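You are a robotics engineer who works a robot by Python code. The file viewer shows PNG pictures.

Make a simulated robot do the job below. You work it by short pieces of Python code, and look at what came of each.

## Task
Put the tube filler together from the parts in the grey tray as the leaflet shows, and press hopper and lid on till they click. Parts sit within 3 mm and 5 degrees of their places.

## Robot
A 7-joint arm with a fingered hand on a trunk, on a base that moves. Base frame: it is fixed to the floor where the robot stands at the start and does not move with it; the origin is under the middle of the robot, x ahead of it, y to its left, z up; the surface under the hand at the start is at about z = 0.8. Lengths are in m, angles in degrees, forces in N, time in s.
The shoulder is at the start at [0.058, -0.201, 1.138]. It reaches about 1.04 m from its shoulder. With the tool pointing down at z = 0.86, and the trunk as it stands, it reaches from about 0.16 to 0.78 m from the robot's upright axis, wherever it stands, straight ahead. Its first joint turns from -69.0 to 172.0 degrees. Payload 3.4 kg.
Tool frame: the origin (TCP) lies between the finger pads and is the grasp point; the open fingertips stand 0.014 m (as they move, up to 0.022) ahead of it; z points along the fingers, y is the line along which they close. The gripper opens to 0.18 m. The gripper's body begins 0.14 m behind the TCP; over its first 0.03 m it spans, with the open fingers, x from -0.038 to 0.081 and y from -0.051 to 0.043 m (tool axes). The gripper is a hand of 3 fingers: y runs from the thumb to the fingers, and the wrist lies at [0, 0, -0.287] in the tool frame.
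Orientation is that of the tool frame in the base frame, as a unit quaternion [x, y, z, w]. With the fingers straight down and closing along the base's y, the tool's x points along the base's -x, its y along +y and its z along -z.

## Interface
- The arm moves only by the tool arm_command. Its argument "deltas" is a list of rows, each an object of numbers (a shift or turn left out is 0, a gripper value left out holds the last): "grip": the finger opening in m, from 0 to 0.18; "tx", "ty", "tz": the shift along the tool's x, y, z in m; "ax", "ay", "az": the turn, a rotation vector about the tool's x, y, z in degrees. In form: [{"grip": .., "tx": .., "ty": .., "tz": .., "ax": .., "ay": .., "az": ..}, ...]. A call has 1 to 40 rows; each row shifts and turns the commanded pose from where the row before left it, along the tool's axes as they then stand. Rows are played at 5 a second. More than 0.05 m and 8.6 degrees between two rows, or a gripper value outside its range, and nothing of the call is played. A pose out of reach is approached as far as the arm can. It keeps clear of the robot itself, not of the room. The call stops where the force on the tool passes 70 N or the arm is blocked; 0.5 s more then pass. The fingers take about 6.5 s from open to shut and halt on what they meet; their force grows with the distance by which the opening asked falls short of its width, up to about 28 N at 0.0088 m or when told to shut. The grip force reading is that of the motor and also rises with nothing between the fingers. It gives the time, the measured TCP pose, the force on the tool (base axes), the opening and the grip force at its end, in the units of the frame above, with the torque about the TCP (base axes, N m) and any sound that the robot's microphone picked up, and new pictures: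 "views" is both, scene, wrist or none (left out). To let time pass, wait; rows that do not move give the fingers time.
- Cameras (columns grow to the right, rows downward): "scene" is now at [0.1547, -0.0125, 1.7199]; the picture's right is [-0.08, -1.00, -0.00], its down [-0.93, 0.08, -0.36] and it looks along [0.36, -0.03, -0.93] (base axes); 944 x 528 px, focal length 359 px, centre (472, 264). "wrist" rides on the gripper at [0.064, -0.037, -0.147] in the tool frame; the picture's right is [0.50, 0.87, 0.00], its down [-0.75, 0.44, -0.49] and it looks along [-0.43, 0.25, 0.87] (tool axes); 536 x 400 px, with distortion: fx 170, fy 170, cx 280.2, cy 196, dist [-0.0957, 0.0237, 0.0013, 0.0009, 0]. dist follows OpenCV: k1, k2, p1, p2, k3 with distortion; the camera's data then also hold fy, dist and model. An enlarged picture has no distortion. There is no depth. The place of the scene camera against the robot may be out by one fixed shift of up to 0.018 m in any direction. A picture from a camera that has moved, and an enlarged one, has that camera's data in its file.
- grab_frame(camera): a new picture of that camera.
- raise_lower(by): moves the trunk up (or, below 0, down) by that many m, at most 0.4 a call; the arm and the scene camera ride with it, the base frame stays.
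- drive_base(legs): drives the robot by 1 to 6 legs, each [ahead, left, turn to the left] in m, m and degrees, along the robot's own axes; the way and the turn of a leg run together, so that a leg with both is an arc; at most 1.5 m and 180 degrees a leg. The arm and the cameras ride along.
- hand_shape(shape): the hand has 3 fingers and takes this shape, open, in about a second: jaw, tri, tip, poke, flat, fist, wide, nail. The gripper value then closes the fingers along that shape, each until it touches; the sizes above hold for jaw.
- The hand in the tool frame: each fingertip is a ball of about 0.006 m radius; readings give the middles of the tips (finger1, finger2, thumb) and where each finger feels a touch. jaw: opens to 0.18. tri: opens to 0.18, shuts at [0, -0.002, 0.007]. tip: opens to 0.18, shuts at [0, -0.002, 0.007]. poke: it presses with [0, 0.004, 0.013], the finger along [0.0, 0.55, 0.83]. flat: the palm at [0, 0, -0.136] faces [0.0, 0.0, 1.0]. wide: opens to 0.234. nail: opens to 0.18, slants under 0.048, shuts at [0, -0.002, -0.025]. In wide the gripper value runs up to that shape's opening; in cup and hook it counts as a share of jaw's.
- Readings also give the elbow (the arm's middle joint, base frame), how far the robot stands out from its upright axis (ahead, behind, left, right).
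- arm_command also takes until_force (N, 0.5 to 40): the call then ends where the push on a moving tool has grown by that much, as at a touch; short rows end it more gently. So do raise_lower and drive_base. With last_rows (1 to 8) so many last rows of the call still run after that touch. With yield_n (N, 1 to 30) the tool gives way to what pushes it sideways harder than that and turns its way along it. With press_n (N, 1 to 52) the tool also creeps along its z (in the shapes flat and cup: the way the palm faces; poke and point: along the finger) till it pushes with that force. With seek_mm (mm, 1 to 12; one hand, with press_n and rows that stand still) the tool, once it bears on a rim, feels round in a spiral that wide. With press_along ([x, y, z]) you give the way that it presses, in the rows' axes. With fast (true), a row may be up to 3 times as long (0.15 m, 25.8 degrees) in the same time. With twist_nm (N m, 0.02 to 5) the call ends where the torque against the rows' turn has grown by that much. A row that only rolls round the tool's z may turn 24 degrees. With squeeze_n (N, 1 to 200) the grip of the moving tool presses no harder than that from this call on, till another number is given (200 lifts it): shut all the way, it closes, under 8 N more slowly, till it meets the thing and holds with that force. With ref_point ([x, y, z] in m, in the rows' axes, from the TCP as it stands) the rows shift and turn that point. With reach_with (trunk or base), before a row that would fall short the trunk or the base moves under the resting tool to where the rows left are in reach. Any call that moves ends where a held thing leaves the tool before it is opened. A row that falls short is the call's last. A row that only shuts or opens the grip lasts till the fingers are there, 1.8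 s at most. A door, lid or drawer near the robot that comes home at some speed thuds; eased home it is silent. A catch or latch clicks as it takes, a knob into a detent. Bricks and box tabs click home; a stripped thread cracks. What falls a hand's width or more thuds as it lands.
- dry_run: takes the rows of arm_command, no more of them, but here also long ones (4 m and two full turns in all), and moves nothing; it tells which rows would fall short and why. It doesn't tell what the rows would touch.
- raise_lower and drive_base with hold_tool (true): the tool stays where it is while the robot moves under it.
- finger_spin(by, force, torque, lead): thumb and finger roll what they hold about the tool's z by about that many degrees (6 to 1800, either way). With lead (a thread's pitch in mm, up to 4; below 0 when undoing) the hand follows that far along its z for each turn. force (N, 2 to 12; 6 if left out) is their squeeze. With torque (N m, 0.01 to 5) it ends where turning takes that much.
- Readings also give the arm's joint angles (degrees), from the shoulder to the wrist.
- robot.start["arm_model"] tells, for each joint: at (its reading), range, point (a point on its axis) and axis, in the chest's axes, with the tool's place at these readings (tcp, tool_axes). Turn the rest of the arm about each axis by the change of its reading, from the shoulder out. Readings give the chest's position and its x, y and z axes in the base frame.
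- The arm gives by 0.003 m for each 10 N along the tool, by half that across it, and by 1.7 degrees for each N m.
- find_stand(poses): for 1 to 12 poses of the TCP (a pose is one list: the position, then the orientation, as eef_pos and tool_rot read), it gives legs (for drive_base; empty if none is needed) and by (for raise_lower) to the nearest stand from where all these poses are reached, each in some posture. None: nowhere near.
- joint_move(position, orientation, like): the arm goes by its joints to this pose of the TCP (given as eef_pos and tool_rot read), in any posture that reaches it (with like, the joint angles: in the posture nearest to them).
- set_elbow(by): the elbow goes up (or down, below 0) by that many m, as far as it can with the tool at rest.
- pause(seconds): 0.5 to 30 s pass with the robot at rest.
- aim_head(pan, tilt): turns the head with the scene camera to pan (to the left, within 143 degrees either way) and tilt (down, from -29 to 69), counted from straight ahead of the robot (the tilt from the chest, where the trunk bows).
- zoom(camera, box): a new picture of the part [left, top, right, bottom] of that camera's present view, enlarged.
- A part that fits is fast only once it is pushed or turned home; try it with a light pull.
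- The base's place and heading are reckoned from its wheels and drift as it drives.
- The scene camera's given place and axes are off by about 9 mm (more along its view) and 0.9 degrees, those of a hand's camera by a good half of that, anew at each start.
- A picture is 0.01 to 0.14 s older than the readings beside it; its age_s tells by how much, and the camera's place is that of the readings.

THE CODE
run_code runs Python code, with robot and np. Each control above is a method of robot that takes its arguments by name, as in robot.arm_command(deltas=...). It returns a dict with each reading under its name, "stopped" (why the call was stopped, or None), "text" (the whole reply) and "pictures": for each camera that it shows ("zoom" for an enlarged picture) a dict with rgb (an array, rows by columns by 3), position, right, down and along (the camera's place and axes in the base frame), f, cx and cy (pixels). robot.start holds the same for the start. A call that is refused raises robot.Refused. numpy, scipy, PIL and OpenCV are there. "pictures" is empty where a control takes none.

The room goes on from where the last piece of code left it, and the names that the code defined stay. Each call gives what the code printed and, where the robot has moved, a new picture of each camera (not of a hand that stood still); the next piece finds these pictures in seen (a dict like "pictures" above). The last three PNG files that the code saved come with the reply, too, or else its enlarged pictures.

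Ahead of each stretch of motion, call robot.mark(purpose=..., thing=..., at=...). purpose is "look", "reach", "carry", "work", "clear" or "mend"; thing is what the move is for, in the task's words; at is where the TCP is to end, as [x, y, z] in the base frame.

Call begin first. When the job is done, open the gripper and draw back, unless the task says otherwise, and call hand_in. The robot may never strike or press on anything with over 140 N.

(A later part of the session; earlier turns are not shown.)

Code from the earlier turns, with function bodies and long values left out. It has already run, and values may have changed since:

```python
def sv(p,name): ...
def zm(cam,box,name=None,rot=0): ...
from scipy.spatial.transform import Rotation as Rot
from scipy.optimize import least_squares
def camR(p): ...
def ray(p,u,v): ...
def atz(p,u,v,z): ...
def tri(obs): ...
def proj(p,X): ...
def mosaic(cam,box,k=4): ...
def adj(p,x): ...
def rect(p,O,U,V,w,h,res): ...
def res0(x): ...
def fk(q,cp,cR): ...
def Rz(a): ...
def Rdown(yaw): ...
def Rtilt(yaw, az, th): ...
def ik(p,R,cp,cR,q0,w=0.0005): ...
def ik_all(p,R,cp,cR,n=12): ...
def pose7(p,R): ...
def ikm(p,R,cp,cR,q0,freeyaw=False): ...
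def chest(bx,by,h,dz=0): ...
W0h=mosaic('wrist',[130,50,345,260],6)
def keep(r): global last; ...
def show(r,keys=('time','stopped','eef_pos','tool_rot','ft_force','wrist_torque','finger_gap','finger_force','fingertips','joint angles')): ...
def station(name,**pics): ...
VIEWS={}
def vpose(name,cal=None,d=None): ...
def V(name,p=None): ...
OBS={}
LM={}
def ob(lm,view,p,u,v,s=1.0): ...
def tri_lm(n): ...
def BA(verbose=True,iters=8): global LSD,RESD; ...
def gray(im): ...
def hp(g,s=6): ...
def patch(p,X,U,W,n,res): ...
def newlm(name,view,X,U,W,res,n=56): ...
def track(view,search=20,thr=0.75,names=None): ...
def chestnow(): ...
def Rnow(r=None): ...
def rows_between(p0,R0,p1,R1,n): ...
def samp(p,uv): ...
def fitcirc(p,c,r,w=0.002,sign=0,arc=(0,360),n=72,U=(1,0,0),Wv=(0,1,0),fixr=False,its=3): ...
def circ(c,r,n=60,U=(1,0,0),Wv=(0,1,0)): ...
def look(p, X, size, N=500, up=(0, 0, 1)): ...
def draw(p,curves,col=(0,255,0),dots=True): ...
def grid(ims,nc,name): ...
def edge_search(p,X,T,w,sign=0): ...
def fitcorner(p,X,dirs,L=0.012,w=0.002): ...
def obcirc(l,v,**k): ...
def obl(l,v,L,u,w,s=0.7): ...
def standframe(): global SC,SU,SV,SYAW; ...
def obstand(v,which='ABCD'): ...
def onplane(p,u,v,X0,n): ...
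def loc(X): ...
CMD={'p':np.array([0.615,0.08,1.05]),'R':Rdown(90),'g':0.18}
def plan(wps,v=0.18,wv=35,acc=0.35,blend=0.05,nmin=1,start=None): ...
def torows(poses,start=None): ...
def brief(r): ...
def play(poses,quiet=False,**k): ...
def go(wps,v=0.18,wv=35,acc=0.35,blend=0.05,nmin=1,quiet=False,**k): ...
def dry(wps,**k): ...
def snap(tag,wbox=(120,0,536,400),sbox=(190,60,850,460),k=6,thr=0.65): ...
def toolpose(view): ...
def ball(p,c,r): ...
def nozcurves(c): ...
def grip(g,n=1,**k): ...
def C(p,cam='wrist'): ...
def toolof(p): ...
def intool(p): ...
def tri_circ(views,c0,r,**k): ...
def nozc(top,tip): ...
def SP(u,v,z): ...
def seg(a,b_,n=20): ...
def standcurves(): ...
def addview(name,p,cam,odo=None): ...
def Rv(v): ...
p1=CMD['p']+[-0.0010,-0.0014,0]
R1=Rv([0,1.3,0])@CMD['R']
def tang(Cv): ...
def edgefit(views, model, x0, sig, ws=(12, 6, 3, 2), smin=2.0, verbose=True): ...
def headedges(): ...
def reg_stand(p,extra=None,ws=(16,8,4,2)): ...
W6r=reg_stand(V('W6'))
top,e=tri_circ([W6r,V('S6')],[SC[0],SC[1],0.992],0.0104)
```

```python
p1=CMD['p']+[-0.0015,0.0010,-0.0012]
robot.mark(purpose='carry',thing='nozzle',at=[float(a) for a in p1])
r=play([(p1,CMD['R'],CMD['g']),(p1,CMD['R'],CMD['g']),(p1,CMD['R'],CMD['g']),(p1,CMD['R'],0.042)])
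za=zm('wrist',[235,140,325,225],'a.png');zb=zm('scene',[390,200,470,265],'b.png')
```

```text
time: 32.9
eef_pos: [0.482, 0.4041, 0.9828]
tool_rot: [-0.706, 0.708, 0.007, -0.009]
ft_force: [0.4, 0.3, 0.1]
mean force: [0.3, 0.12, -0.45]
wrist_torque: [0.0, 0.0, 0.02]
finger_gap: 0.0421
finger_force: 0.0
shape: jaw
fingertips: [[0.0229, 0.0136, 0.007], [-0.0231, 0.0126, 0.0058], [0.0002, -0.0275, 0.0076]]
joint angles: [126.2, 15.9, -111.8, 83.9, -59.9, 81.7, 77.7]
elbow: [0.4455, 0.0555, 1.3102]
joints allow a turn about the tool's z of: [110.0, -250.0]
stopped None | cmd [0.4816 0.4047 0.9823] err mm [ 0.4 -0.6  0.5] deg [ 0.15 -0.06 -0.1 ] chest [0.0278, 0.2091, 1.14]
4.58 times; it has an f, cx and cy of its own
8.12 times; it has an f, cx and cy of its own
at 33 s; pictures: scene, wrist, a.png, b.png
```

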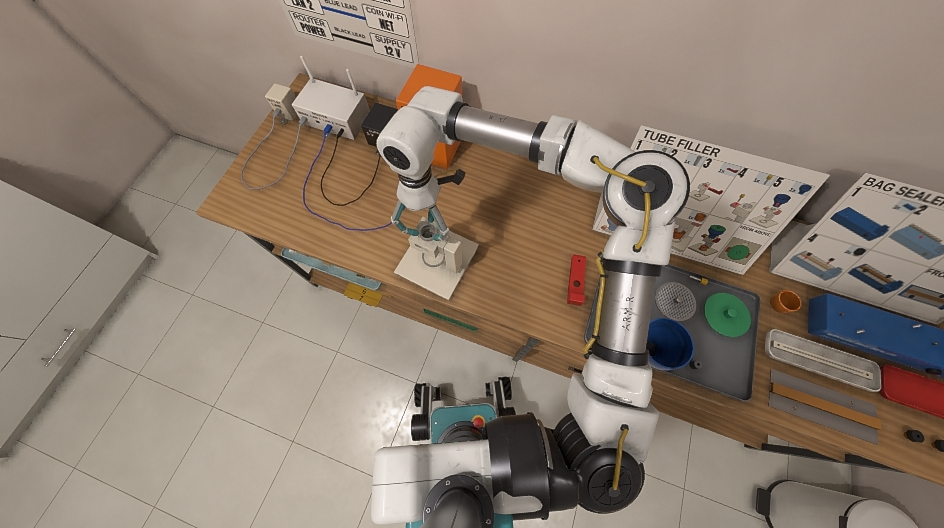

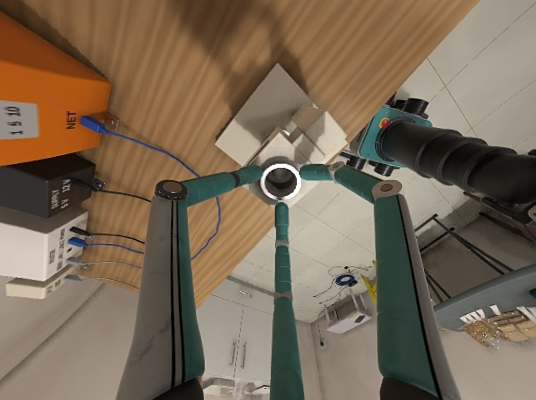

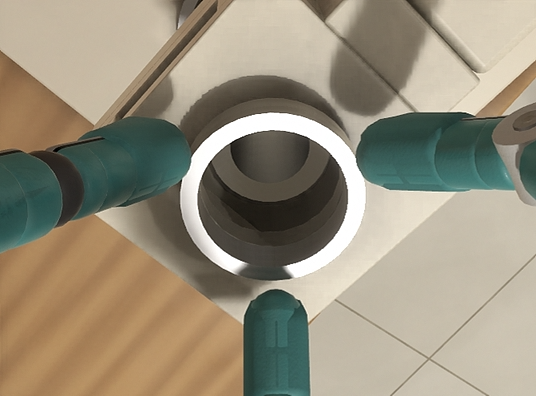

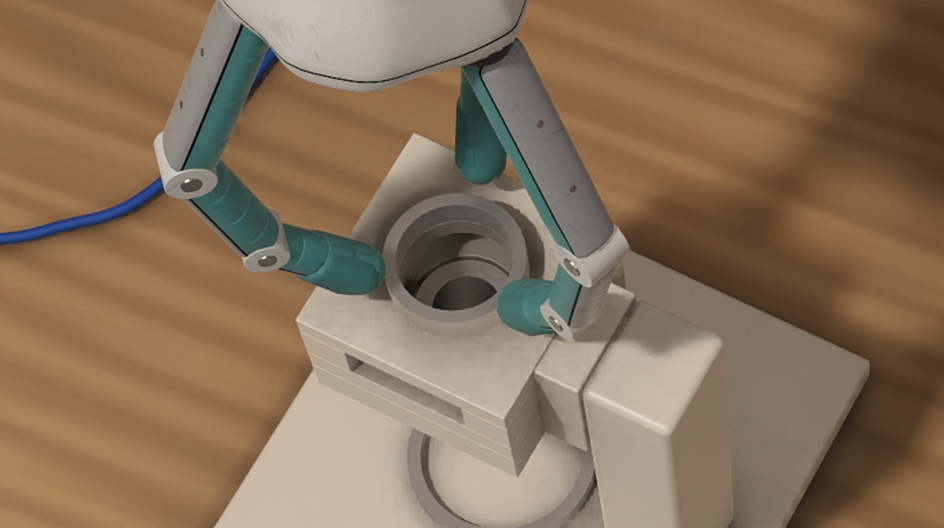

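```python
W7=C(mosaic('wrist',[225,110,340,230],6))
W7r=reg_stand(W7,[circ(SP(0,0,0.0102),0.0171),circ(SP(0,0,0.0102),0.021)])
print('tool',toolof(W7)[0]+W7r['position']-W7['position'],CMD['p'])
top,e=tri_circ([(W7r,(50,190)),(V('S6',zb),(-40,90))],[SC[0],SC[1],0.9325],0.0104,fixr=True);print(top,e,loc(top))
# leaflet plane again
Lp=np.array([LM[l] for l in LM if l.startswith('leaf') and l in LSD and LSD[l].max()<0.003]);Lc=Lp.mean(0);nL=np.linalg.svd(Lp-Lc)[2][2];nL*=-np.sign(nL[0])
rt=np.cross([0,0,1],nL);rt/=np.linalg.norm(rt);dn=np.cross(rt,nL);print(nL,rt,dn)
O=LM['m0']-nL*((LM['m0']-Lc)@nL);LEAF=(O,rt,dn)
im1,_=rect(V('W1'),O+rt*0.325+dn*0.195,rt,dn,0.085,0.085,0.0001);im2,_=rect(V('S6'),O+rt*0.325+dn*0.195,rt,dn,0.085,0.085,0.0001)
grid([im1,im2],2,'a.png')
d=LM['m2']-LM['big'];SLY=np.degrees(np.arctan2(d[1],d[0]));print(LM['m2'],LM['big'],np.linalg.norm(d),SLY)
LS={v:look(V(v),LM['big']+[0.008,0,0],0.17,800) for v in ['W0','W2','W4','S6']}
grid([L['rgb'] for L in LS.values()],2,'b.png')
```

```text
edgefit n [197] med 0.2 inl 0.95 sd [0.03 0.04 0.11]
shift mm [ 1.4   0.19 -0.09]
tool [0.4851 0.4026 0.9801] [0.4816 0.4047 0.9823]
   r 10.4 e 0.0
   r 10.4 e 0.02
[0.4824 0.4029 0.9329] [0.0, 0.0] [ -0.1  -0.5 -22.4]
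[-0.8616  0.0881  0.4999] [-0.1017 -0.9948  0.    ] [-0.4973  0.0509 -0.8661]
[0.5644 0.011  0.8121] [0.4965 0.0088 0.8122] 0.06787219552257324 1.8541613309029397
at 33 s; pictures: a.png, b.png
```

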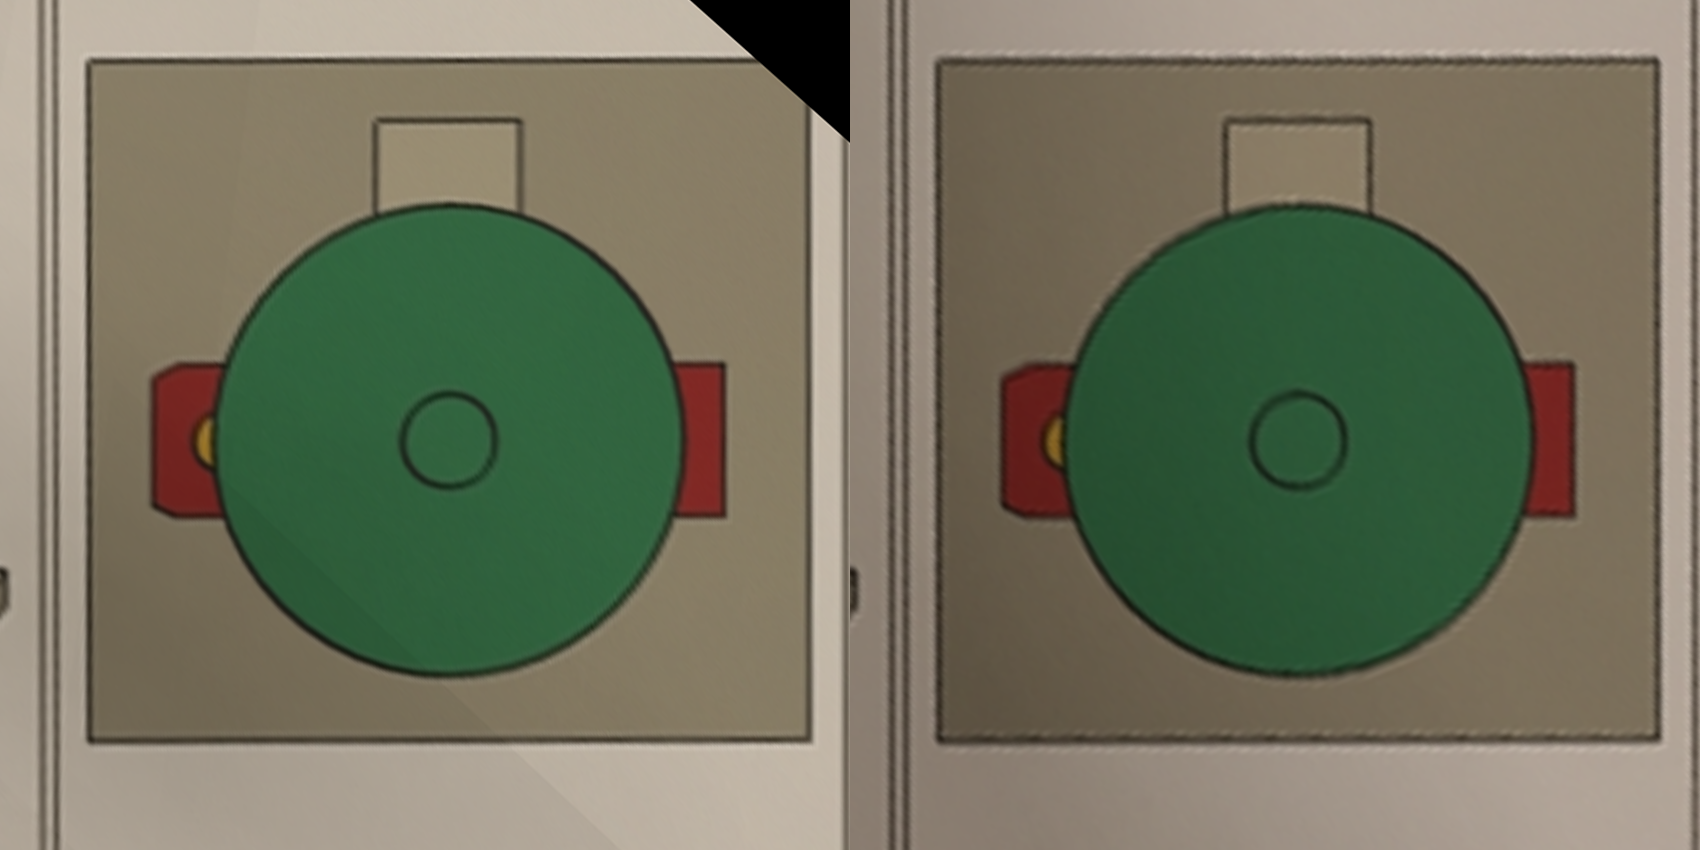

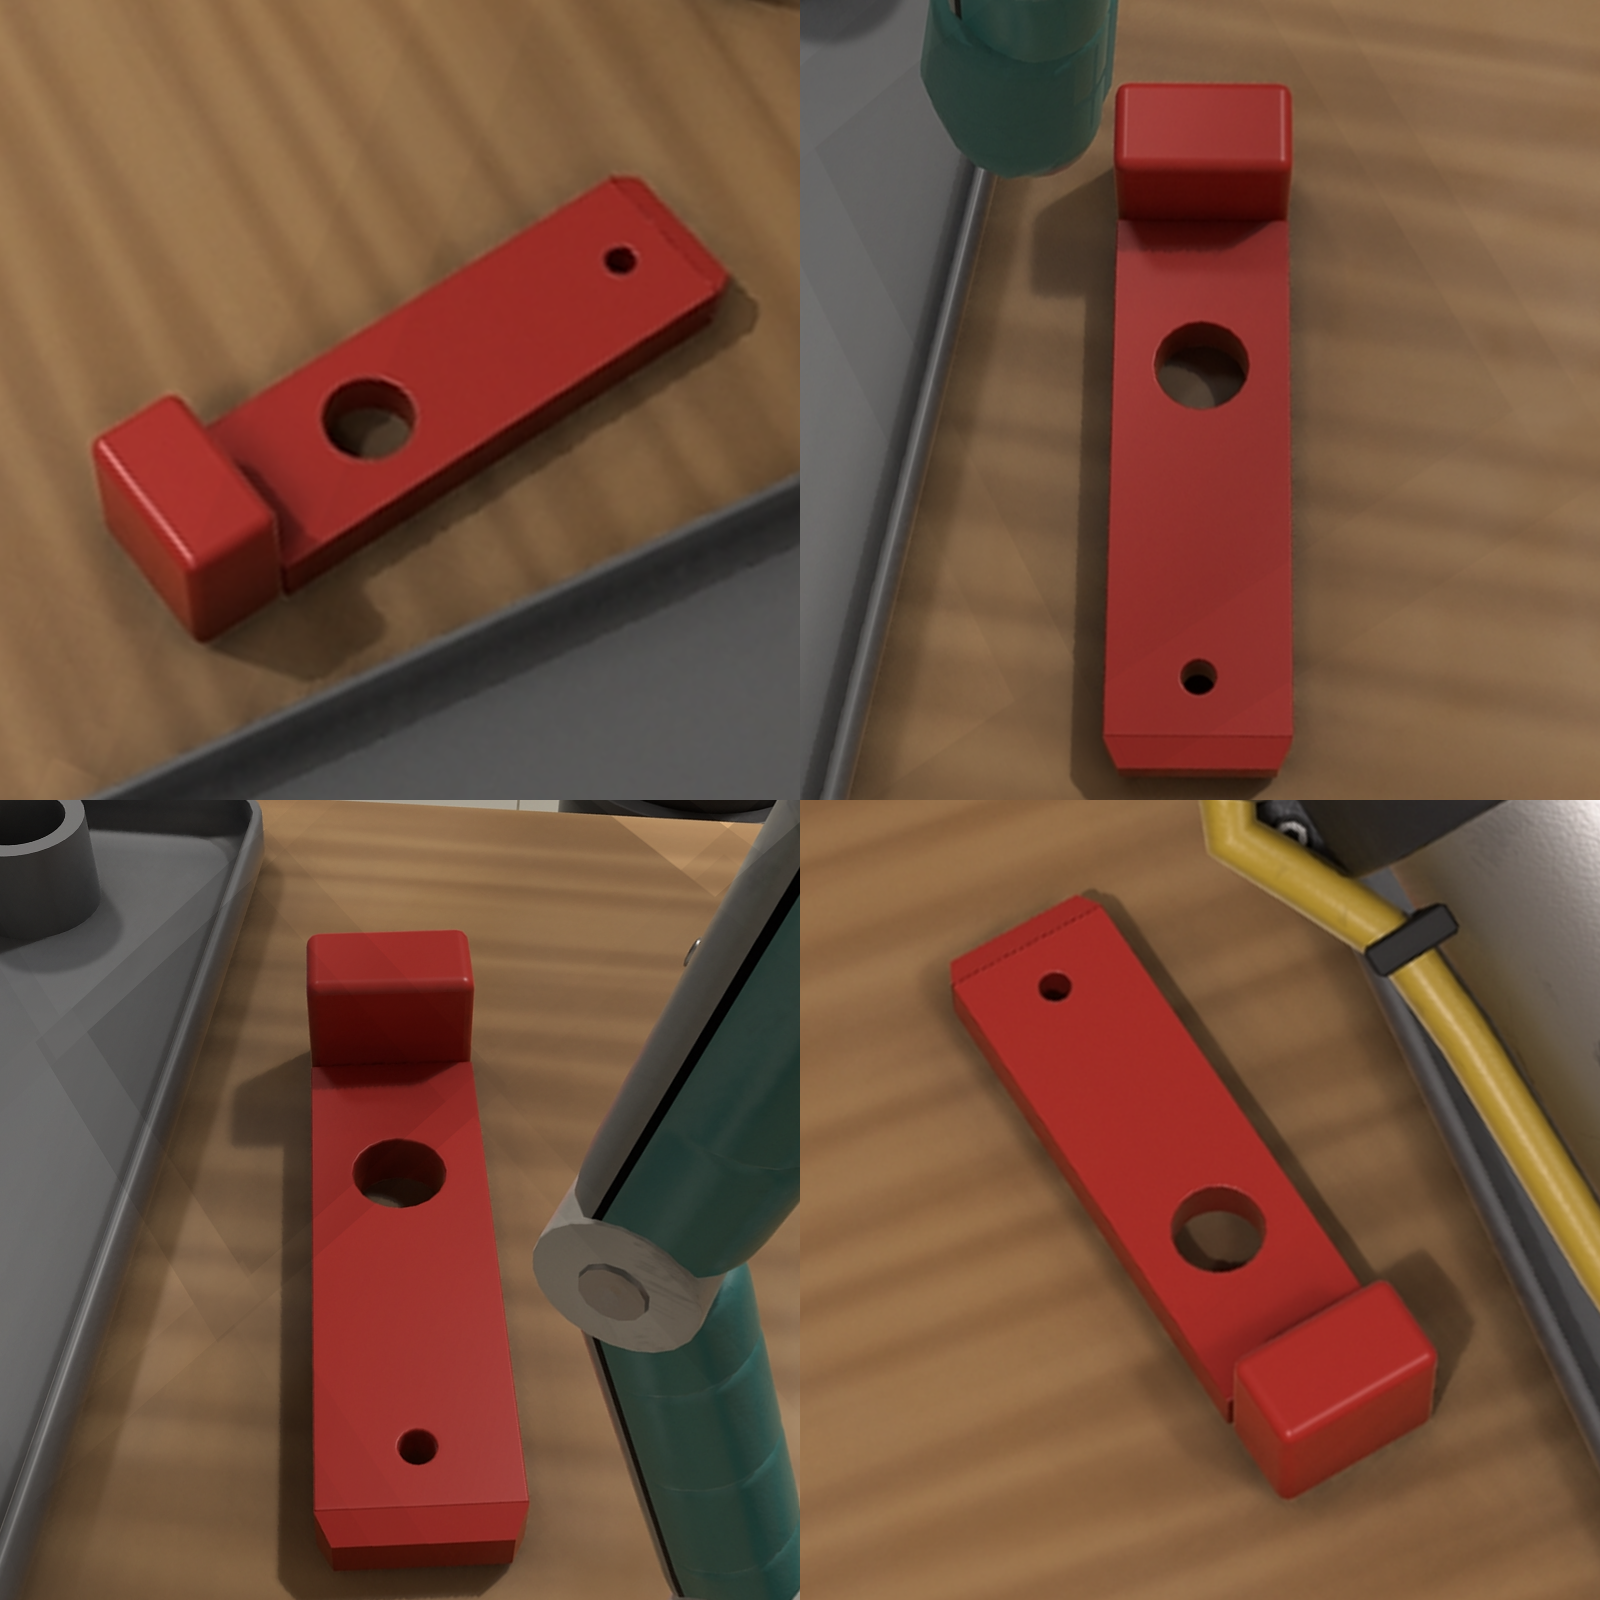

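```python
BG=LM['big'].copy();EU=Rz(SLY)[:,0];EV=Rz(SLY)[:,1];EZ=np.array([0,0,1.])
def sloc(X): X=X-BG;return np.round(np.array([X@EU,X@EV,X[2]])*1000,1)
for n,v,uv in [('handle foot L','W2',(319,219)),('handle foot R','W2',(487,220)),('taper L','W2',(304,735)),('taper R','W2',(493,735)),('foot L','W4',(313,267)),('foot R','W4',(471,262)),('taper L','W4',(314,709)),('taper R','W4',(528,701))]:
    print(n,sloc(atz(LS[v],*uv,BG[2])))
for n,o in [('tipL',[('W2',318,768),('W4',332,747),('S6',279,95),('W0',727,276)]),('tipR',[('W2',479,768),('W4',515,740),('S6',152,162),('W0',638,179)]),('tipLb',[('W2',319,777),('W4',333,770)]),
 ('h back L top',[('W2',318,86),('W4',309,137),('S6',634,553),('W0',189,568)]),('h back R top',[('W2',490,86),('W4',466,133),('S6',488,637),('W0',97,442)]),('h front R top',[('W2',490,165),('W4',471,187),('S6',438,558),('W0',176,396)])]:
    X,e=tri([(LS[v],u,w) for v,u,w in o]);print(n,sloc(X),e)
X,e=tri([(LS['W2'],318,768),(LS['W4'],332,747),(LS['S6'],279,95)])
print(sloc(onplane(LS['W4'],333,770,X,EU)))
print([ (l,loc(LM[l])) for l in ('pA','pB','pC','pD')])
```

```text
handle foot L [-34.8 -18.5   0. ]
handle foot R [-34.8  18.6   0. ]
taper L [ 79.8 -18.8   0. ]
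taper R [79.5 18.8  0. ]
foot L [-34.7 -18.6   0. ]
foot R [-34.6  18.6   0. ]
taper L [ 79.4 -18.8   0. ]
taper R [79.7 18.7  0. ]
tipL [ 85.6 -16.   -2.2] [0.0003, 0.0002, 0.0005, 0.0004]
tipR [85.7 15.8 -2.1] [0.0003, 0.0002, 0.0003, 0.0001]
tipLb [ 86.3 -16.   -9.6] [0.0, 0.0]
h back L top [-55.4 -18.   22. ] [0.0004, 0.0004, 0.0004, 0.0007]
h back R top [-55.2  17.9  22. ] [0.0007, 0.0004, 0.0004, 0.0006]
h front R top [-35.8  17.5  22. ] [0.0011, 0.0005, 0.0008, 0.0006]
[ 85.7 -16.  -10.8]
[('pA', array([  89.3,   74.7, -143.5])), ('pB', array([  90.3,  -94.2, -144.7])), ('pC', array([ -88.8,  -94.9, -142.8])), ('pD', array([ -88.7,   73.5, -141.7]))]
at 33 s; pictures: none, as the robot has not moved
```

```python
GC=0.0003*np.array([0.5,0.866,0])
Gs=BG+EU*(-0.0512)+[0,0,0.023];Rs_=Rdown(90+SLY);Gs=Gs-Rs_@GC
p0=CMD['p']
w1=[(p0+[0,0,0.05],),([0.465,0.2,1.02],Rs_,0.052),(Gs+[0,0.01,0.09],),(Gs+[0,0,0.028],)]
pre=SP(-0.19,0,0.014)
dry(w1+[(Gs,),(Gs+[0,0,0.1],),([0.32,0.25,0.98],Rdown(90+SYAW)),(pre,),(SP(-0.063,0,0.014),)])
robot.mark(purpose='reach',thing='slide',at=[float(a) for a in Gs])
r=go(w1,v=0.22)
za=zm('wrist',[170,80,340,230],'a.png')
```

```text
38 every row is in reach
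fingertips at the last pose, as now bent (base frame): [[0.404, 0.398, 0.962], [0.415, 0.442, 0.962], [0.449, 0.41, 0.962]]
time: 36.7
eef_pos: [0.4462, 0.0069, 0.8619]
tool_rot: [0.72, -0.694, 0.001, 0.001]
ft_force: [-0.3, 0.5, 0.2]
wrist_torque: [-0.01, 0.0, -0.02]
finger_gap: 0.0528
finger_force: 0.0
shape: jaw
fingertips: [[0.0276, 0.0157, 0.0073], [-0.0275, 0.0158, 0.0064], [0.0002, -0.0326, 0.0068]]
joint angles: [130.3, 81.6, -122.7, 125.0, -86.7, 87.4, 57.6]
elbow: [0.289, -0.3104, 1.1663]
joints allow a turn about the tool's z of: [110.0, -220.0]
stopped None | cmd [0.4456 0.0073 0.8632] err mm [ 0.6 -0.4 -1.3] deg [-0.16 -0.    0.25] chest [0.0269, 0.2058, 1.1399]
2.45 times; it has an f, cx and cy of its own
at 37 s; pictures: scene, wrist, a.png
```

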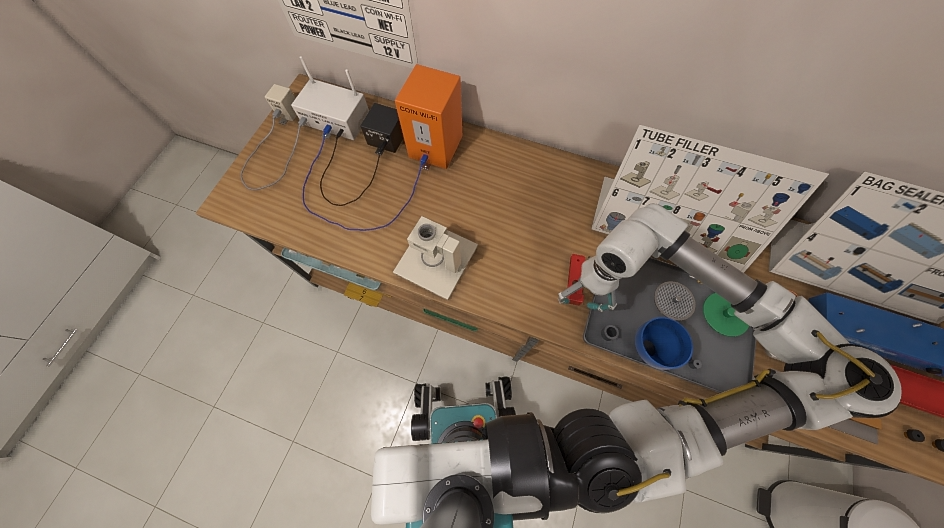

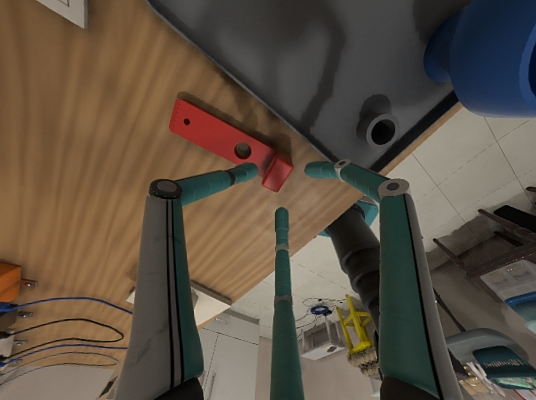

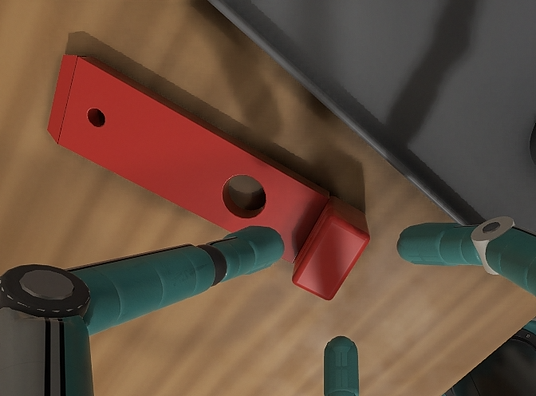

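```python
snap('8',wbox=(20,0,536,330),sbox=(190,100,850,460))
for l in ['m2','big','m4']: obcirc(l,'W8',w=0.003)
obcirc('m4','S8');obstand('S8');obcirc('col','S8')
BA();standframe()
def Lseg(a,b_,n): return np.linspace(np.array(a)/1000.,np.array(b_)/1000.,n)
def slidecurves(th=12.4,hw=18.75,tip=85.7,side=-1):
    return [Lseg((-30,hw,0),(78,hw,0),40),Lseg((-30,-hw,0),(78,-hw,0),40),Lseg((-30,side*hw,-th),(78,side*hw,-th),40),Lseg((tip,-15,-2.2),(tip,15,-2.2),20),circ([0,0,0],0.0101,48),circ([0.0679,0,0],0.0036,24)]
def posed(cs,P,R,x): Q=Rot.from_rotvec(x[3:6]).as_matrix()@R;return [P+x[:3]+c@Q.T for c in cs]
BG=LM['big'].copy();d=LM['m2']-BG;SLY=np.degrees(np.arctan2(d[1],d[0]))
x,sd=edgefit([V('W8'),V('W2'),V('W4'),V('W0',W0h),V('S6')],lambda x,k:posed([c for j,c in enumerate(slidecurves(x[6]*1000,x[7]*1000,x[8]*1000,side=1 if k==4 else -1)) if not(j==2 and k in(1,2))],BG,Rz(SLY),x),[0]*6+[0.0124,0.01875,0.0857],[0.001]*3+[0.01]*3+[0.001]*3,ws=(4,3,2))
print(x[:3]*1000,np.degrees(x[3:6]),x[6:]*1000)
SLD=x[6:]*1000;BG=BG+x[:3];SLY+=np.degrees(x[5]);EU=Rz(SLY)[:,0];EV=Rz(SLY)[:,1]
Pt,Rt=toolpose('W8');print(Pt,'tool in slide frame',sloc(Pt+Rt@GC),np.degrees(Rot.from_matrix(Rt@Rdown(90+SLY).T).as_rotvec()))
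L=look(V('W8'),BG+EU*0.0,0.19,1100,up=-V('W8')['down'])
grid([draw(L,posed(slidecurves(*SLD),BG,Rz(SLY),np.zeros(6))+[ball(L,Pt+Rt@(GC+0.0324*np.array([np.cos(a),np.sin(a),0])+[0,0,0.007]),0.006) for a in np.radians([30,150,270])])],1,'a.png')
```

```text
W 0
S 62
m2 W8 [-0.4  0.1  0. ] 3.6 0.04
big W8 [-0.7 -0.   0. ] 10.13 0.07
m4 W8 [-0.9 -0.6  0. ] 12.98 0.01
m4 S8 [ 0.1 -0.1  0. ] 12.87 0.03
S8 A [ 0.3 -0.1] 0.0 60.0 | S8 B [ 0.3 -0.3] 0.0 63.5 | S8 C [ 0.3 -0.1] 0.02 30.2 | S8 D [ 0.3 -0. ] 0.0 32.0 | 
col S8 [ 0.1 -0.1  0. ] 17.06 0.03
scene [ 17.37   4.48 -10.15   0.47   0.31  -0.57] +- [1.75 1.63 3.19 0.09 0.1  0.17]
wrist [-2.41 -2.92  1.44 -0.09  0.35  0.51] +- [1.24 1.38 2.25 0.09 0.13 0.17]
o0 [ 1.68 -1.16  0.13] +- [1.45 1.32 0.08]
S0 [ 0.15 -0.22 -0.09  0.03  0.03 -0.01] (84, 0.16)
W0 [ 1.86 -0.61  0.15  0.01 -0.05 -0.05] (91, 0.1)
S1 [-0.13 -0.11  0.01 -0.01  0.   -0.  ] (75, 0.2)
W1 [-1.26 -0.18  0.09 -0.04  0.07 -0.04] (80, 0.21)
W2 [ 0.8  -0.61 -0.46  0.03  0.02  0.06] (14, 0.24)
S2 [-0.01  0.18 -0.08  0.   -0.01 -0.  ] (79, 0.19)
W3 [-0.16 -0.56 -0.01 -0.02  0.06  0.07] (7, 0.29)
S3 [-0.02 -0.    0.08 -0.   -0.   -0.  ] (55, 0.11)
W4 [-0.37  0.97 -0.29 -0.04  0.01  0.01] (3, 0.09)
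S4 [-0.01  0.07  0.02 -0.   -0.   -0.  ] (51, 0.1)
W5 [-1.    0.57  0.38  0.03 -0.01 -0.02] (6, 0.26)
S5 [ 0.08  0.04  0.03 -0.01 -0.01  0.  ] (48, 0.1)
W6 [0. 0. 0. 0. 0. 0.] None
S6 [ 0.   -0.02  0.04 -0.01 -0.    0.  ] (49, 0.09)
W8 [-0.47 -0.3   0.51  0.01 -0.04  0.07] (3, 0.07)
S8 [ 0.02  0.07 -0.05  0.   -0.01  0.  ] (68, 0.09)
stand [0.4826 0.4032 0.9554] -13.561992750300487 0.06967132562141859 0.06966066491374716 collar [0.4827 0.4032 0.9656]
edgefit n [202, 172, 172, 212, 211] med 0.2 inl 0.99 sd [0.03 0.02 0.06 2.91 0.98 0.43 0.17 0.02 0.04]
[-0.0117  0.0211 -0.0424] [-0.2613 -0.1409 -0.0206] [13.1683 18.8235 85.9548]
[0.4462 0.0071 0.863 ] tool in slide frame [-50.6  -0.2  50.8] [-0.0336 -0.1089  0.1712]
at 37 s; pictures: a.png
```

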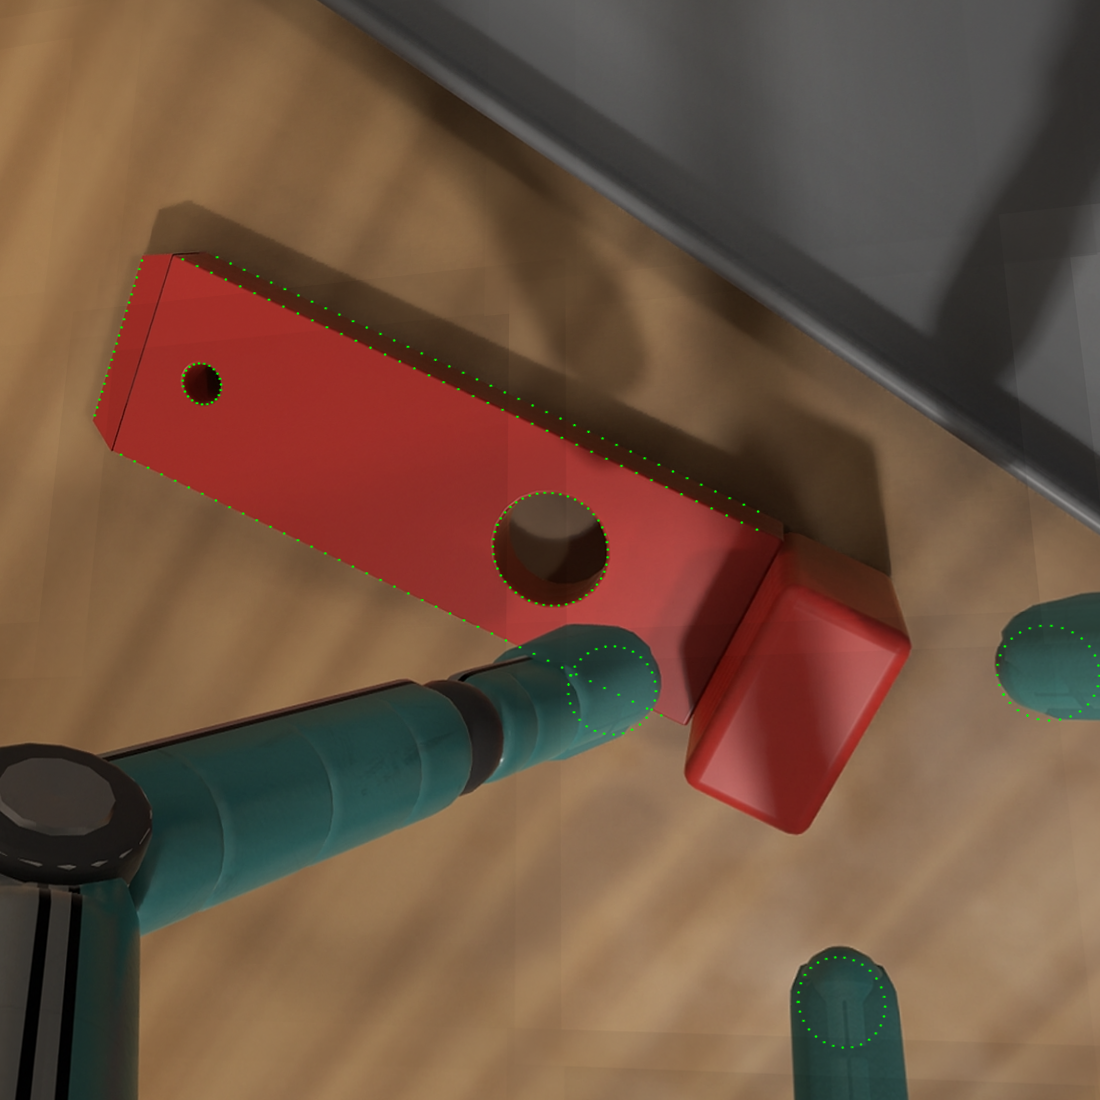

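```python
p1=CMD['p']+EU*(-0.0003)+EV*0.0002+[0,0,-0.0283];R1=Rv([0,0.1,-0.17])@CMD['R']
ps=plan([(p1,R1,0.042)],v=0.06,acc=0.15);ps+=[(p1,R1,0.042),(p1,R1,0.028)]
r=play(ps)
def fitslide(views,P,R,sig=(0.002,0.03),ws=(14,7,3,2),sides=None):
    x,sd=edgefit(views,lambda x,k:posed(slidecurves(*SLD,side=sides[k] if sides else -1),P,R,x),[0]*6,[sig[0]]*3+[sig[1]]*3,ws=ws)
    return P+x[:3],Rot.from_rotvec(x[3:]).as_matrix()@R
def wpic(box): 
    p=mosaic('wrist',list(box),6);return p
w9=wpic((140,90,340,235));T9=intool(w9)
RS0=Rdown(90).T;PS0=RS0@np.array([0.0509,0,-0.0225])
PSt,RSt=fitslide([T9],PS0,RS0);print('slide in hand',RS0.T@PSt*1000,np.degrees(Rot.from_matrix(RS0.T@RSt).as_rotvec()))
grid([draw(T9,posed(slidecurves(*SLD),PSt,RSt,np.zeros(6)))],1,'a.png')
```

```text
time: 39.3
eef_pos: [0.4468, 0.0059, 0.8344]
tool_rot: [0.719, -0.695, 0.001, 0.001]
ft_force: [0.5, 0.4, -0.1]
mean force: [0.0, -0.06, -0.08]
wrist_torque: [-0.01, -0.02, -0.02]
finger_gap: 0.0276
finger_force: 3.0
shape: jaw
fingertips: [[0.0102, 0.0095, 0.0042], [-0.0098, 0.009, 0.0049], [0.0012, -0.0218, 0.0067]]
touch: [[0.0109, 0.0037, 0.0053], [-0.0109, 0.0035, 0.0055], [0.0002, -0.0178, 0.0072]]
joint angles: [126.9, 81.5, -123.9, 124.9, -89.6, 83.9, 57.7]
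elbow: [0.2923, -0.31, 1.1617]
joints allow a turn about the tool's z of: [110.0, -230.0]
stopped None | cmd [0.4453 0.0075 0.8349] err mm [ 1.5 -1.6 -0.5] deg [-0.16 -0.1   0.26] chest [0.0269, 0.2058, 1.1399]
edgefit n [203] med 0.2 inl 0.9 sd [0.08 0.06 0.23 2.5  2.57 1.01]
slide in hand [ 51.8556  -0.2202 -23.1084] [-0.1401  0.0998 -0.0403]
at 39 s; pictures: scene, wrist, a.png
```

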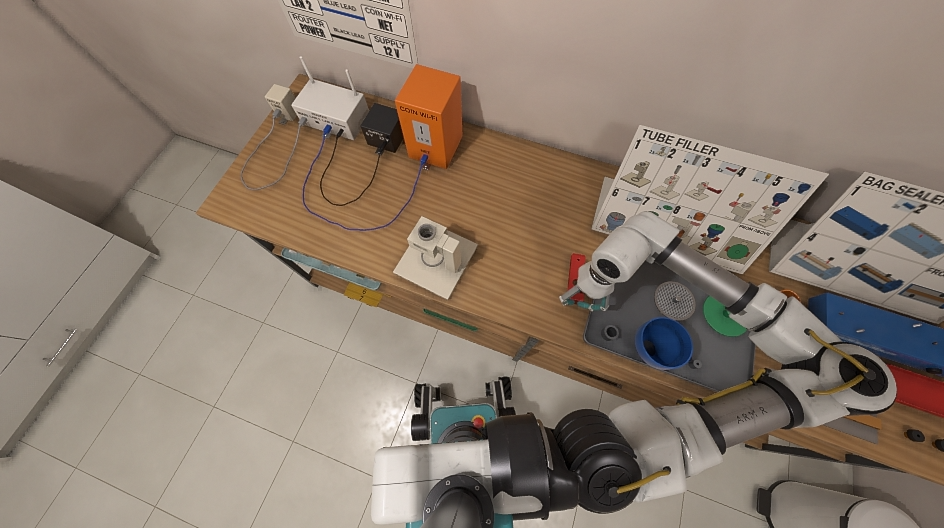

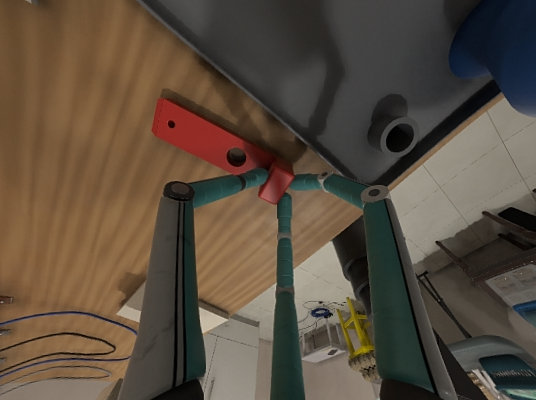

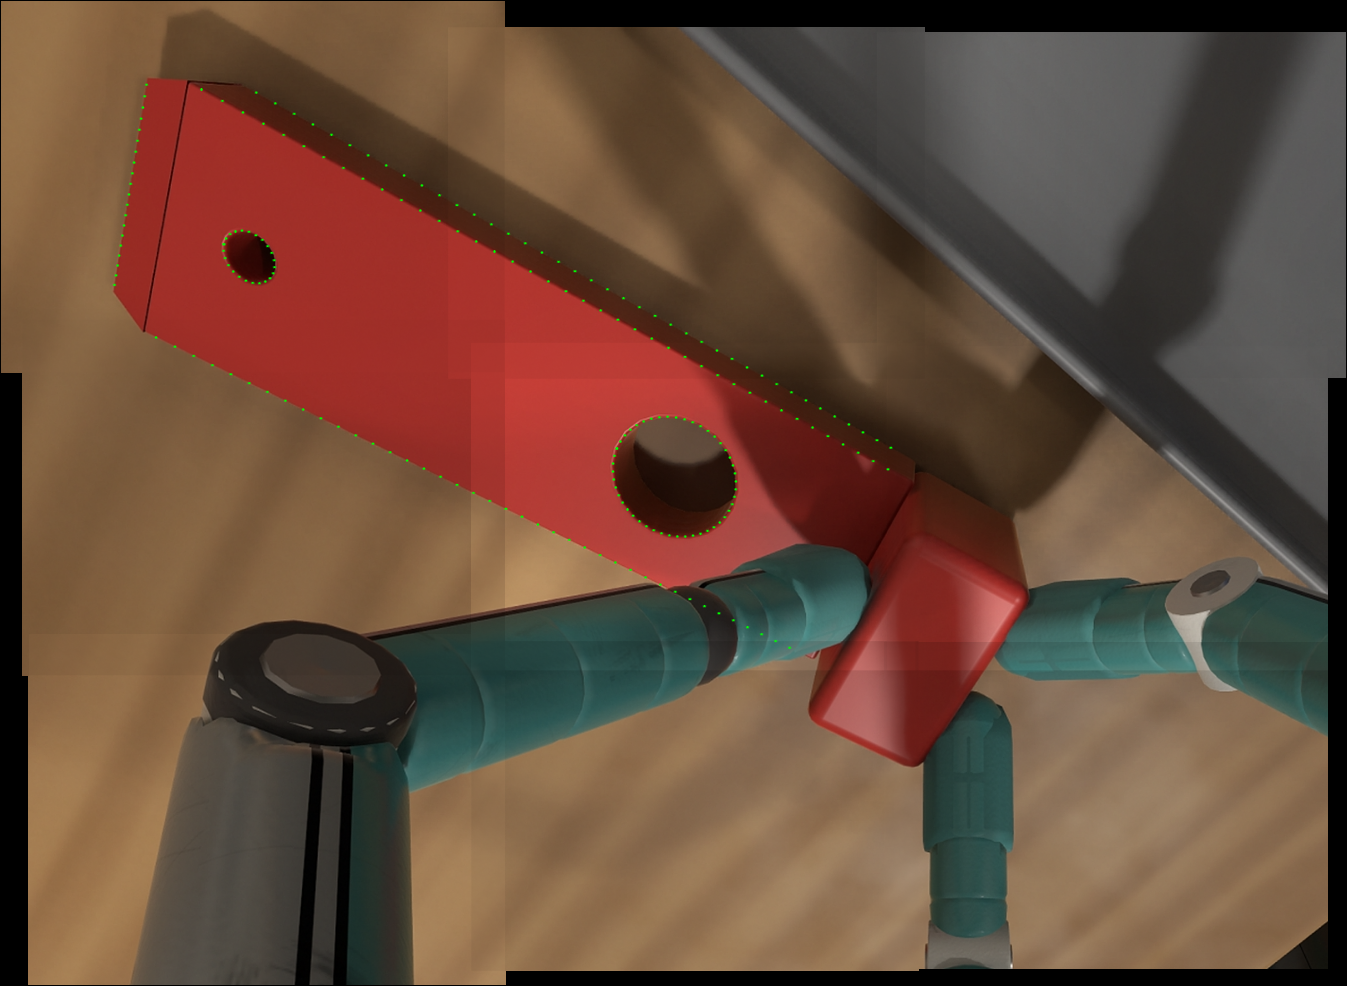

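```python
r=grip(0.021,squeeze_n=10)
def slide_in_hand(name='a.png'):
    global PSt,RSt,wl
    wl=wpic((120,80,340,235));T9=intool(wl)
    PSt,RSt=fitslide([T9],PSt,RSt,sig=(0.004,0.05),ws=(30,14,7,3,2));print('slide in hand',RS0.T@PSt*1000,np.degrees(Rot.from_matrix(RS0.T@RSt).as_rotvec()))
    grid([draw(T9,posed(slidecurves(*SLD),PSt,RSt,np.zeros(6)))],1,name)
slide_in_hand()
```

```text
time: 40.1
eef_pos: [0.4469, 0.0059, 0.8345]
tool_rot: [0.719, -0.695, 0.001, 0.001]
ft_force: [0.4, 0.6, 0.0]
mean force: [0.0, -0.02, -0.14]
wrist_torque: [-0.01, 0.02, -0.01]
finger_gap: 0.0285
finger_force: 10.3
shape: jaw
fingertips: [[0.0113, 0.0077, 0.0056], [-0.0133, 0.0084, 0.0057], [0.0002, -0.0226, 0.0078]]
touch: [[0.0128, 0.0041, 0.0063], [-0.0135, 0.0036, 0.0059], [0.0001, -0.0177, 0.0073]]
joint angles: [126.9, 81.5, -123.9, 124.9, -89.6, 83.9, 57.7]
elbow: [0.2923, -0.31, 1.1617]
joints allow a turn about the tool's z of: [110.0, -230.0]
stopped None | cmd [0.4453 0.0075 0.8349] err mm [ 1.6 -1.6 -0.4] deg [-0.16 -0.1   0.26] chest [0.0269, 0.2058, 1.1399]
edgefit n [125] med 0.22 inl 0.82 sd [0.17 0.12 0.57 6.83 3.39 1.33]
slide in hand [ 53.5558   2.7474 -31.598 ] [15.2141 -4.5712 -0.6597]
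at 40 s; pictures: scene, wrist, a.png
```

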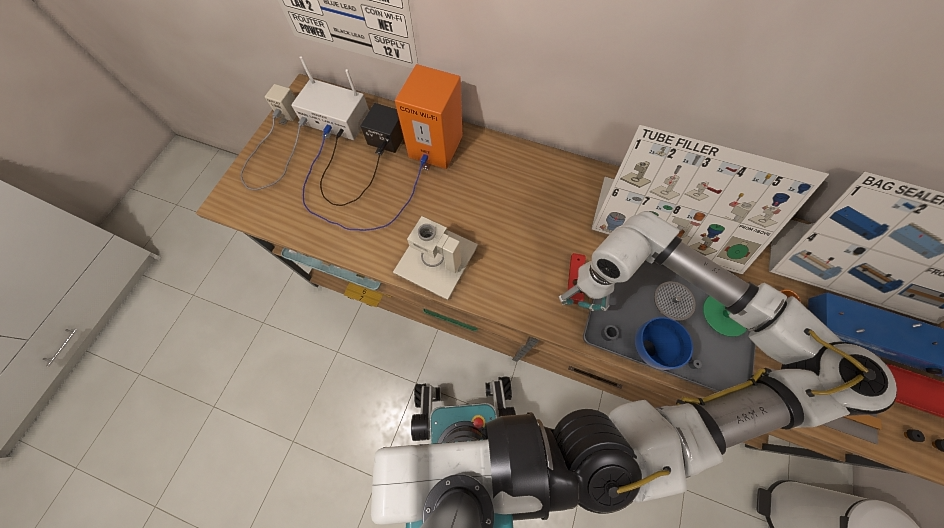

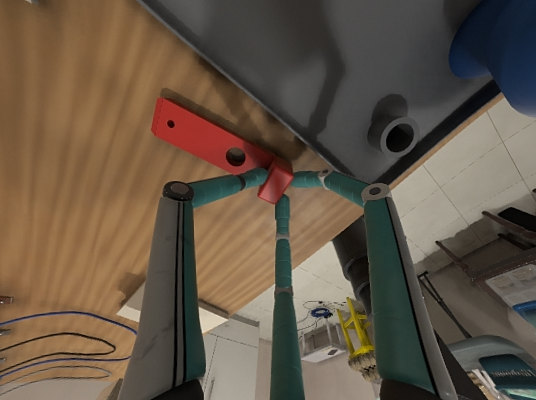

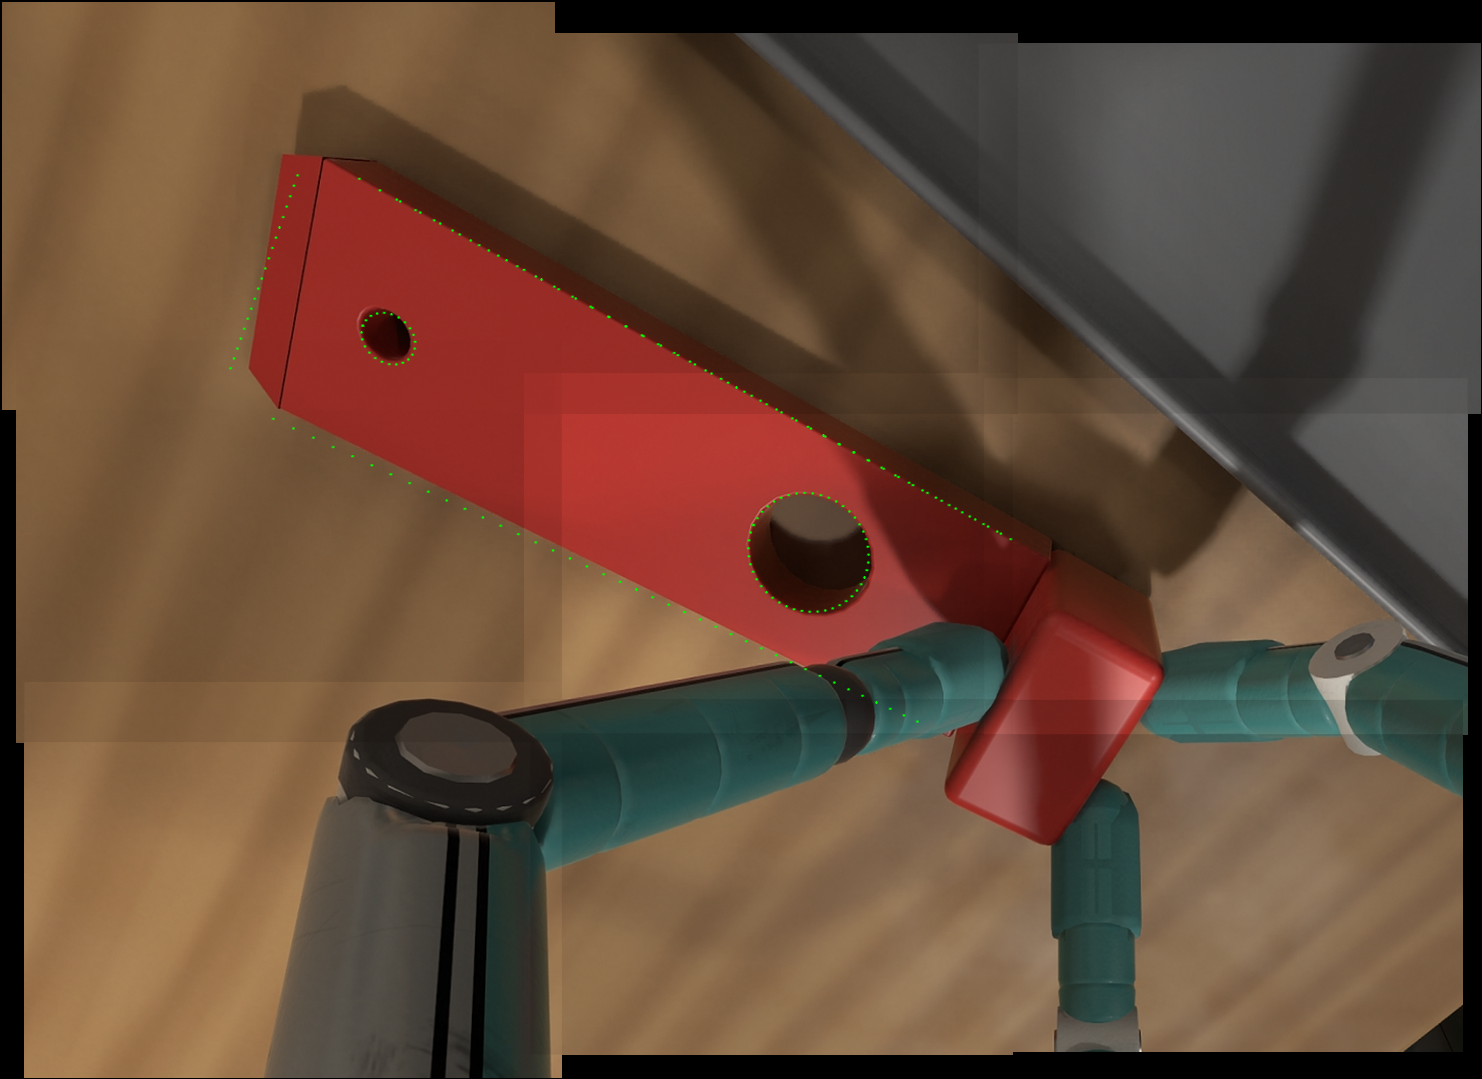

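```python
def fitslide(views,P,R,sig=(0.002,0.03),ws=(14,7,3,2),sides=None,umax=None):
    def cs(k,full):
        c=slidecurves(*SLD,side=sides[k] if sides else -1)
        if not full: c.pop(2)
        return c
    x,sd=edgefit(views,lambda x,k:posed(cs(k,False),P,R,x),[0]*6,[sig[0]]*3+[sig[1]]*3,ws=ws,verbose=False)
    P,R=P+x[:3],Rot.from_rotvec(x[3:]).as_matrix()@R
    x,sd=edgefit(views,lambda x,k:posed(cs(k,True),P,R,x),[0]*6,[sig[0]]*3+[sig[1]]*3,ws=(3,2))
    return P+x[:3],Rot.from_rotvec(x[3:]).as_matrix()@R
PSt,RSt=fitslide([intool(wl)],PS0,RS0);print('slide in hand',RS0.T@PSt*1000,np.degrees(Rot.from_matrix(RS0.T@RSt).as_rotvec()))
robot.mark(purpose='carry',thing='slide',at=[float(a) for a in SP(-0.064,0,0.014)])
r=go([(CMD['p']+[0,0,0.025],)],v=0.06,acc=0.15)
slide_in_hand()
```

```text
edgefit n [201] med 0.17 inl 0.94 sd [0.08 0.06 0.24 2.48 2.5  0.92]
slide in hand [ 52.5658  -0.1331 -23.4273] [-0.1266 -0.0078 -0.106 ]
time: 41.6
eef_pos: [0.4457, 0.0065, 0.8595]
tool_rot: [0.719, -0.695, 0.0, 0.001]
ft_force: [-0.8, -0.3, -0.2]
wrist_torque: [0.01, 0.08, -0.01]
finger_gap: 0.0267
finger_force: 9.8
shape: jaw
fingertips: [[0.0058, 0.0089, 0.004], [-0.0055, 0.0092, 0.0038], [-0.0002, -0.0219, 0.0076]]
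touch: [[0.0063, 0.0056, 0.0059], [-0.0062, 0.0049, 0.0056], [-0.0002, -0.0168, 0.0064]]
joint angles: [128.6, 81.8, -121.4, 124.9, -87.1, 87.4, 57.4]
elbow: [0.2876, -0.3124, 1.1669]
joints allow a turn about the tool's z of: [110.0, -220.0]
stopped None | cmd [0.4453 0.0075 0.8599] err mm [ 0.4 -1.  -0.4] deg [-0.08 -0.02  0.26] chest [0.0269, 0.2058, 1.1399]
edgefit n [92] med 0.5 inl 0.82 sd [ 0.34  0.14  1.   11.9  10.05  3.74]
slide in hand [ 48.5172  -3.8694 -17.8762] [-8.3094  0.7252 -1.8787]
at 42 s; pictures: scene, wrist, a.png
```

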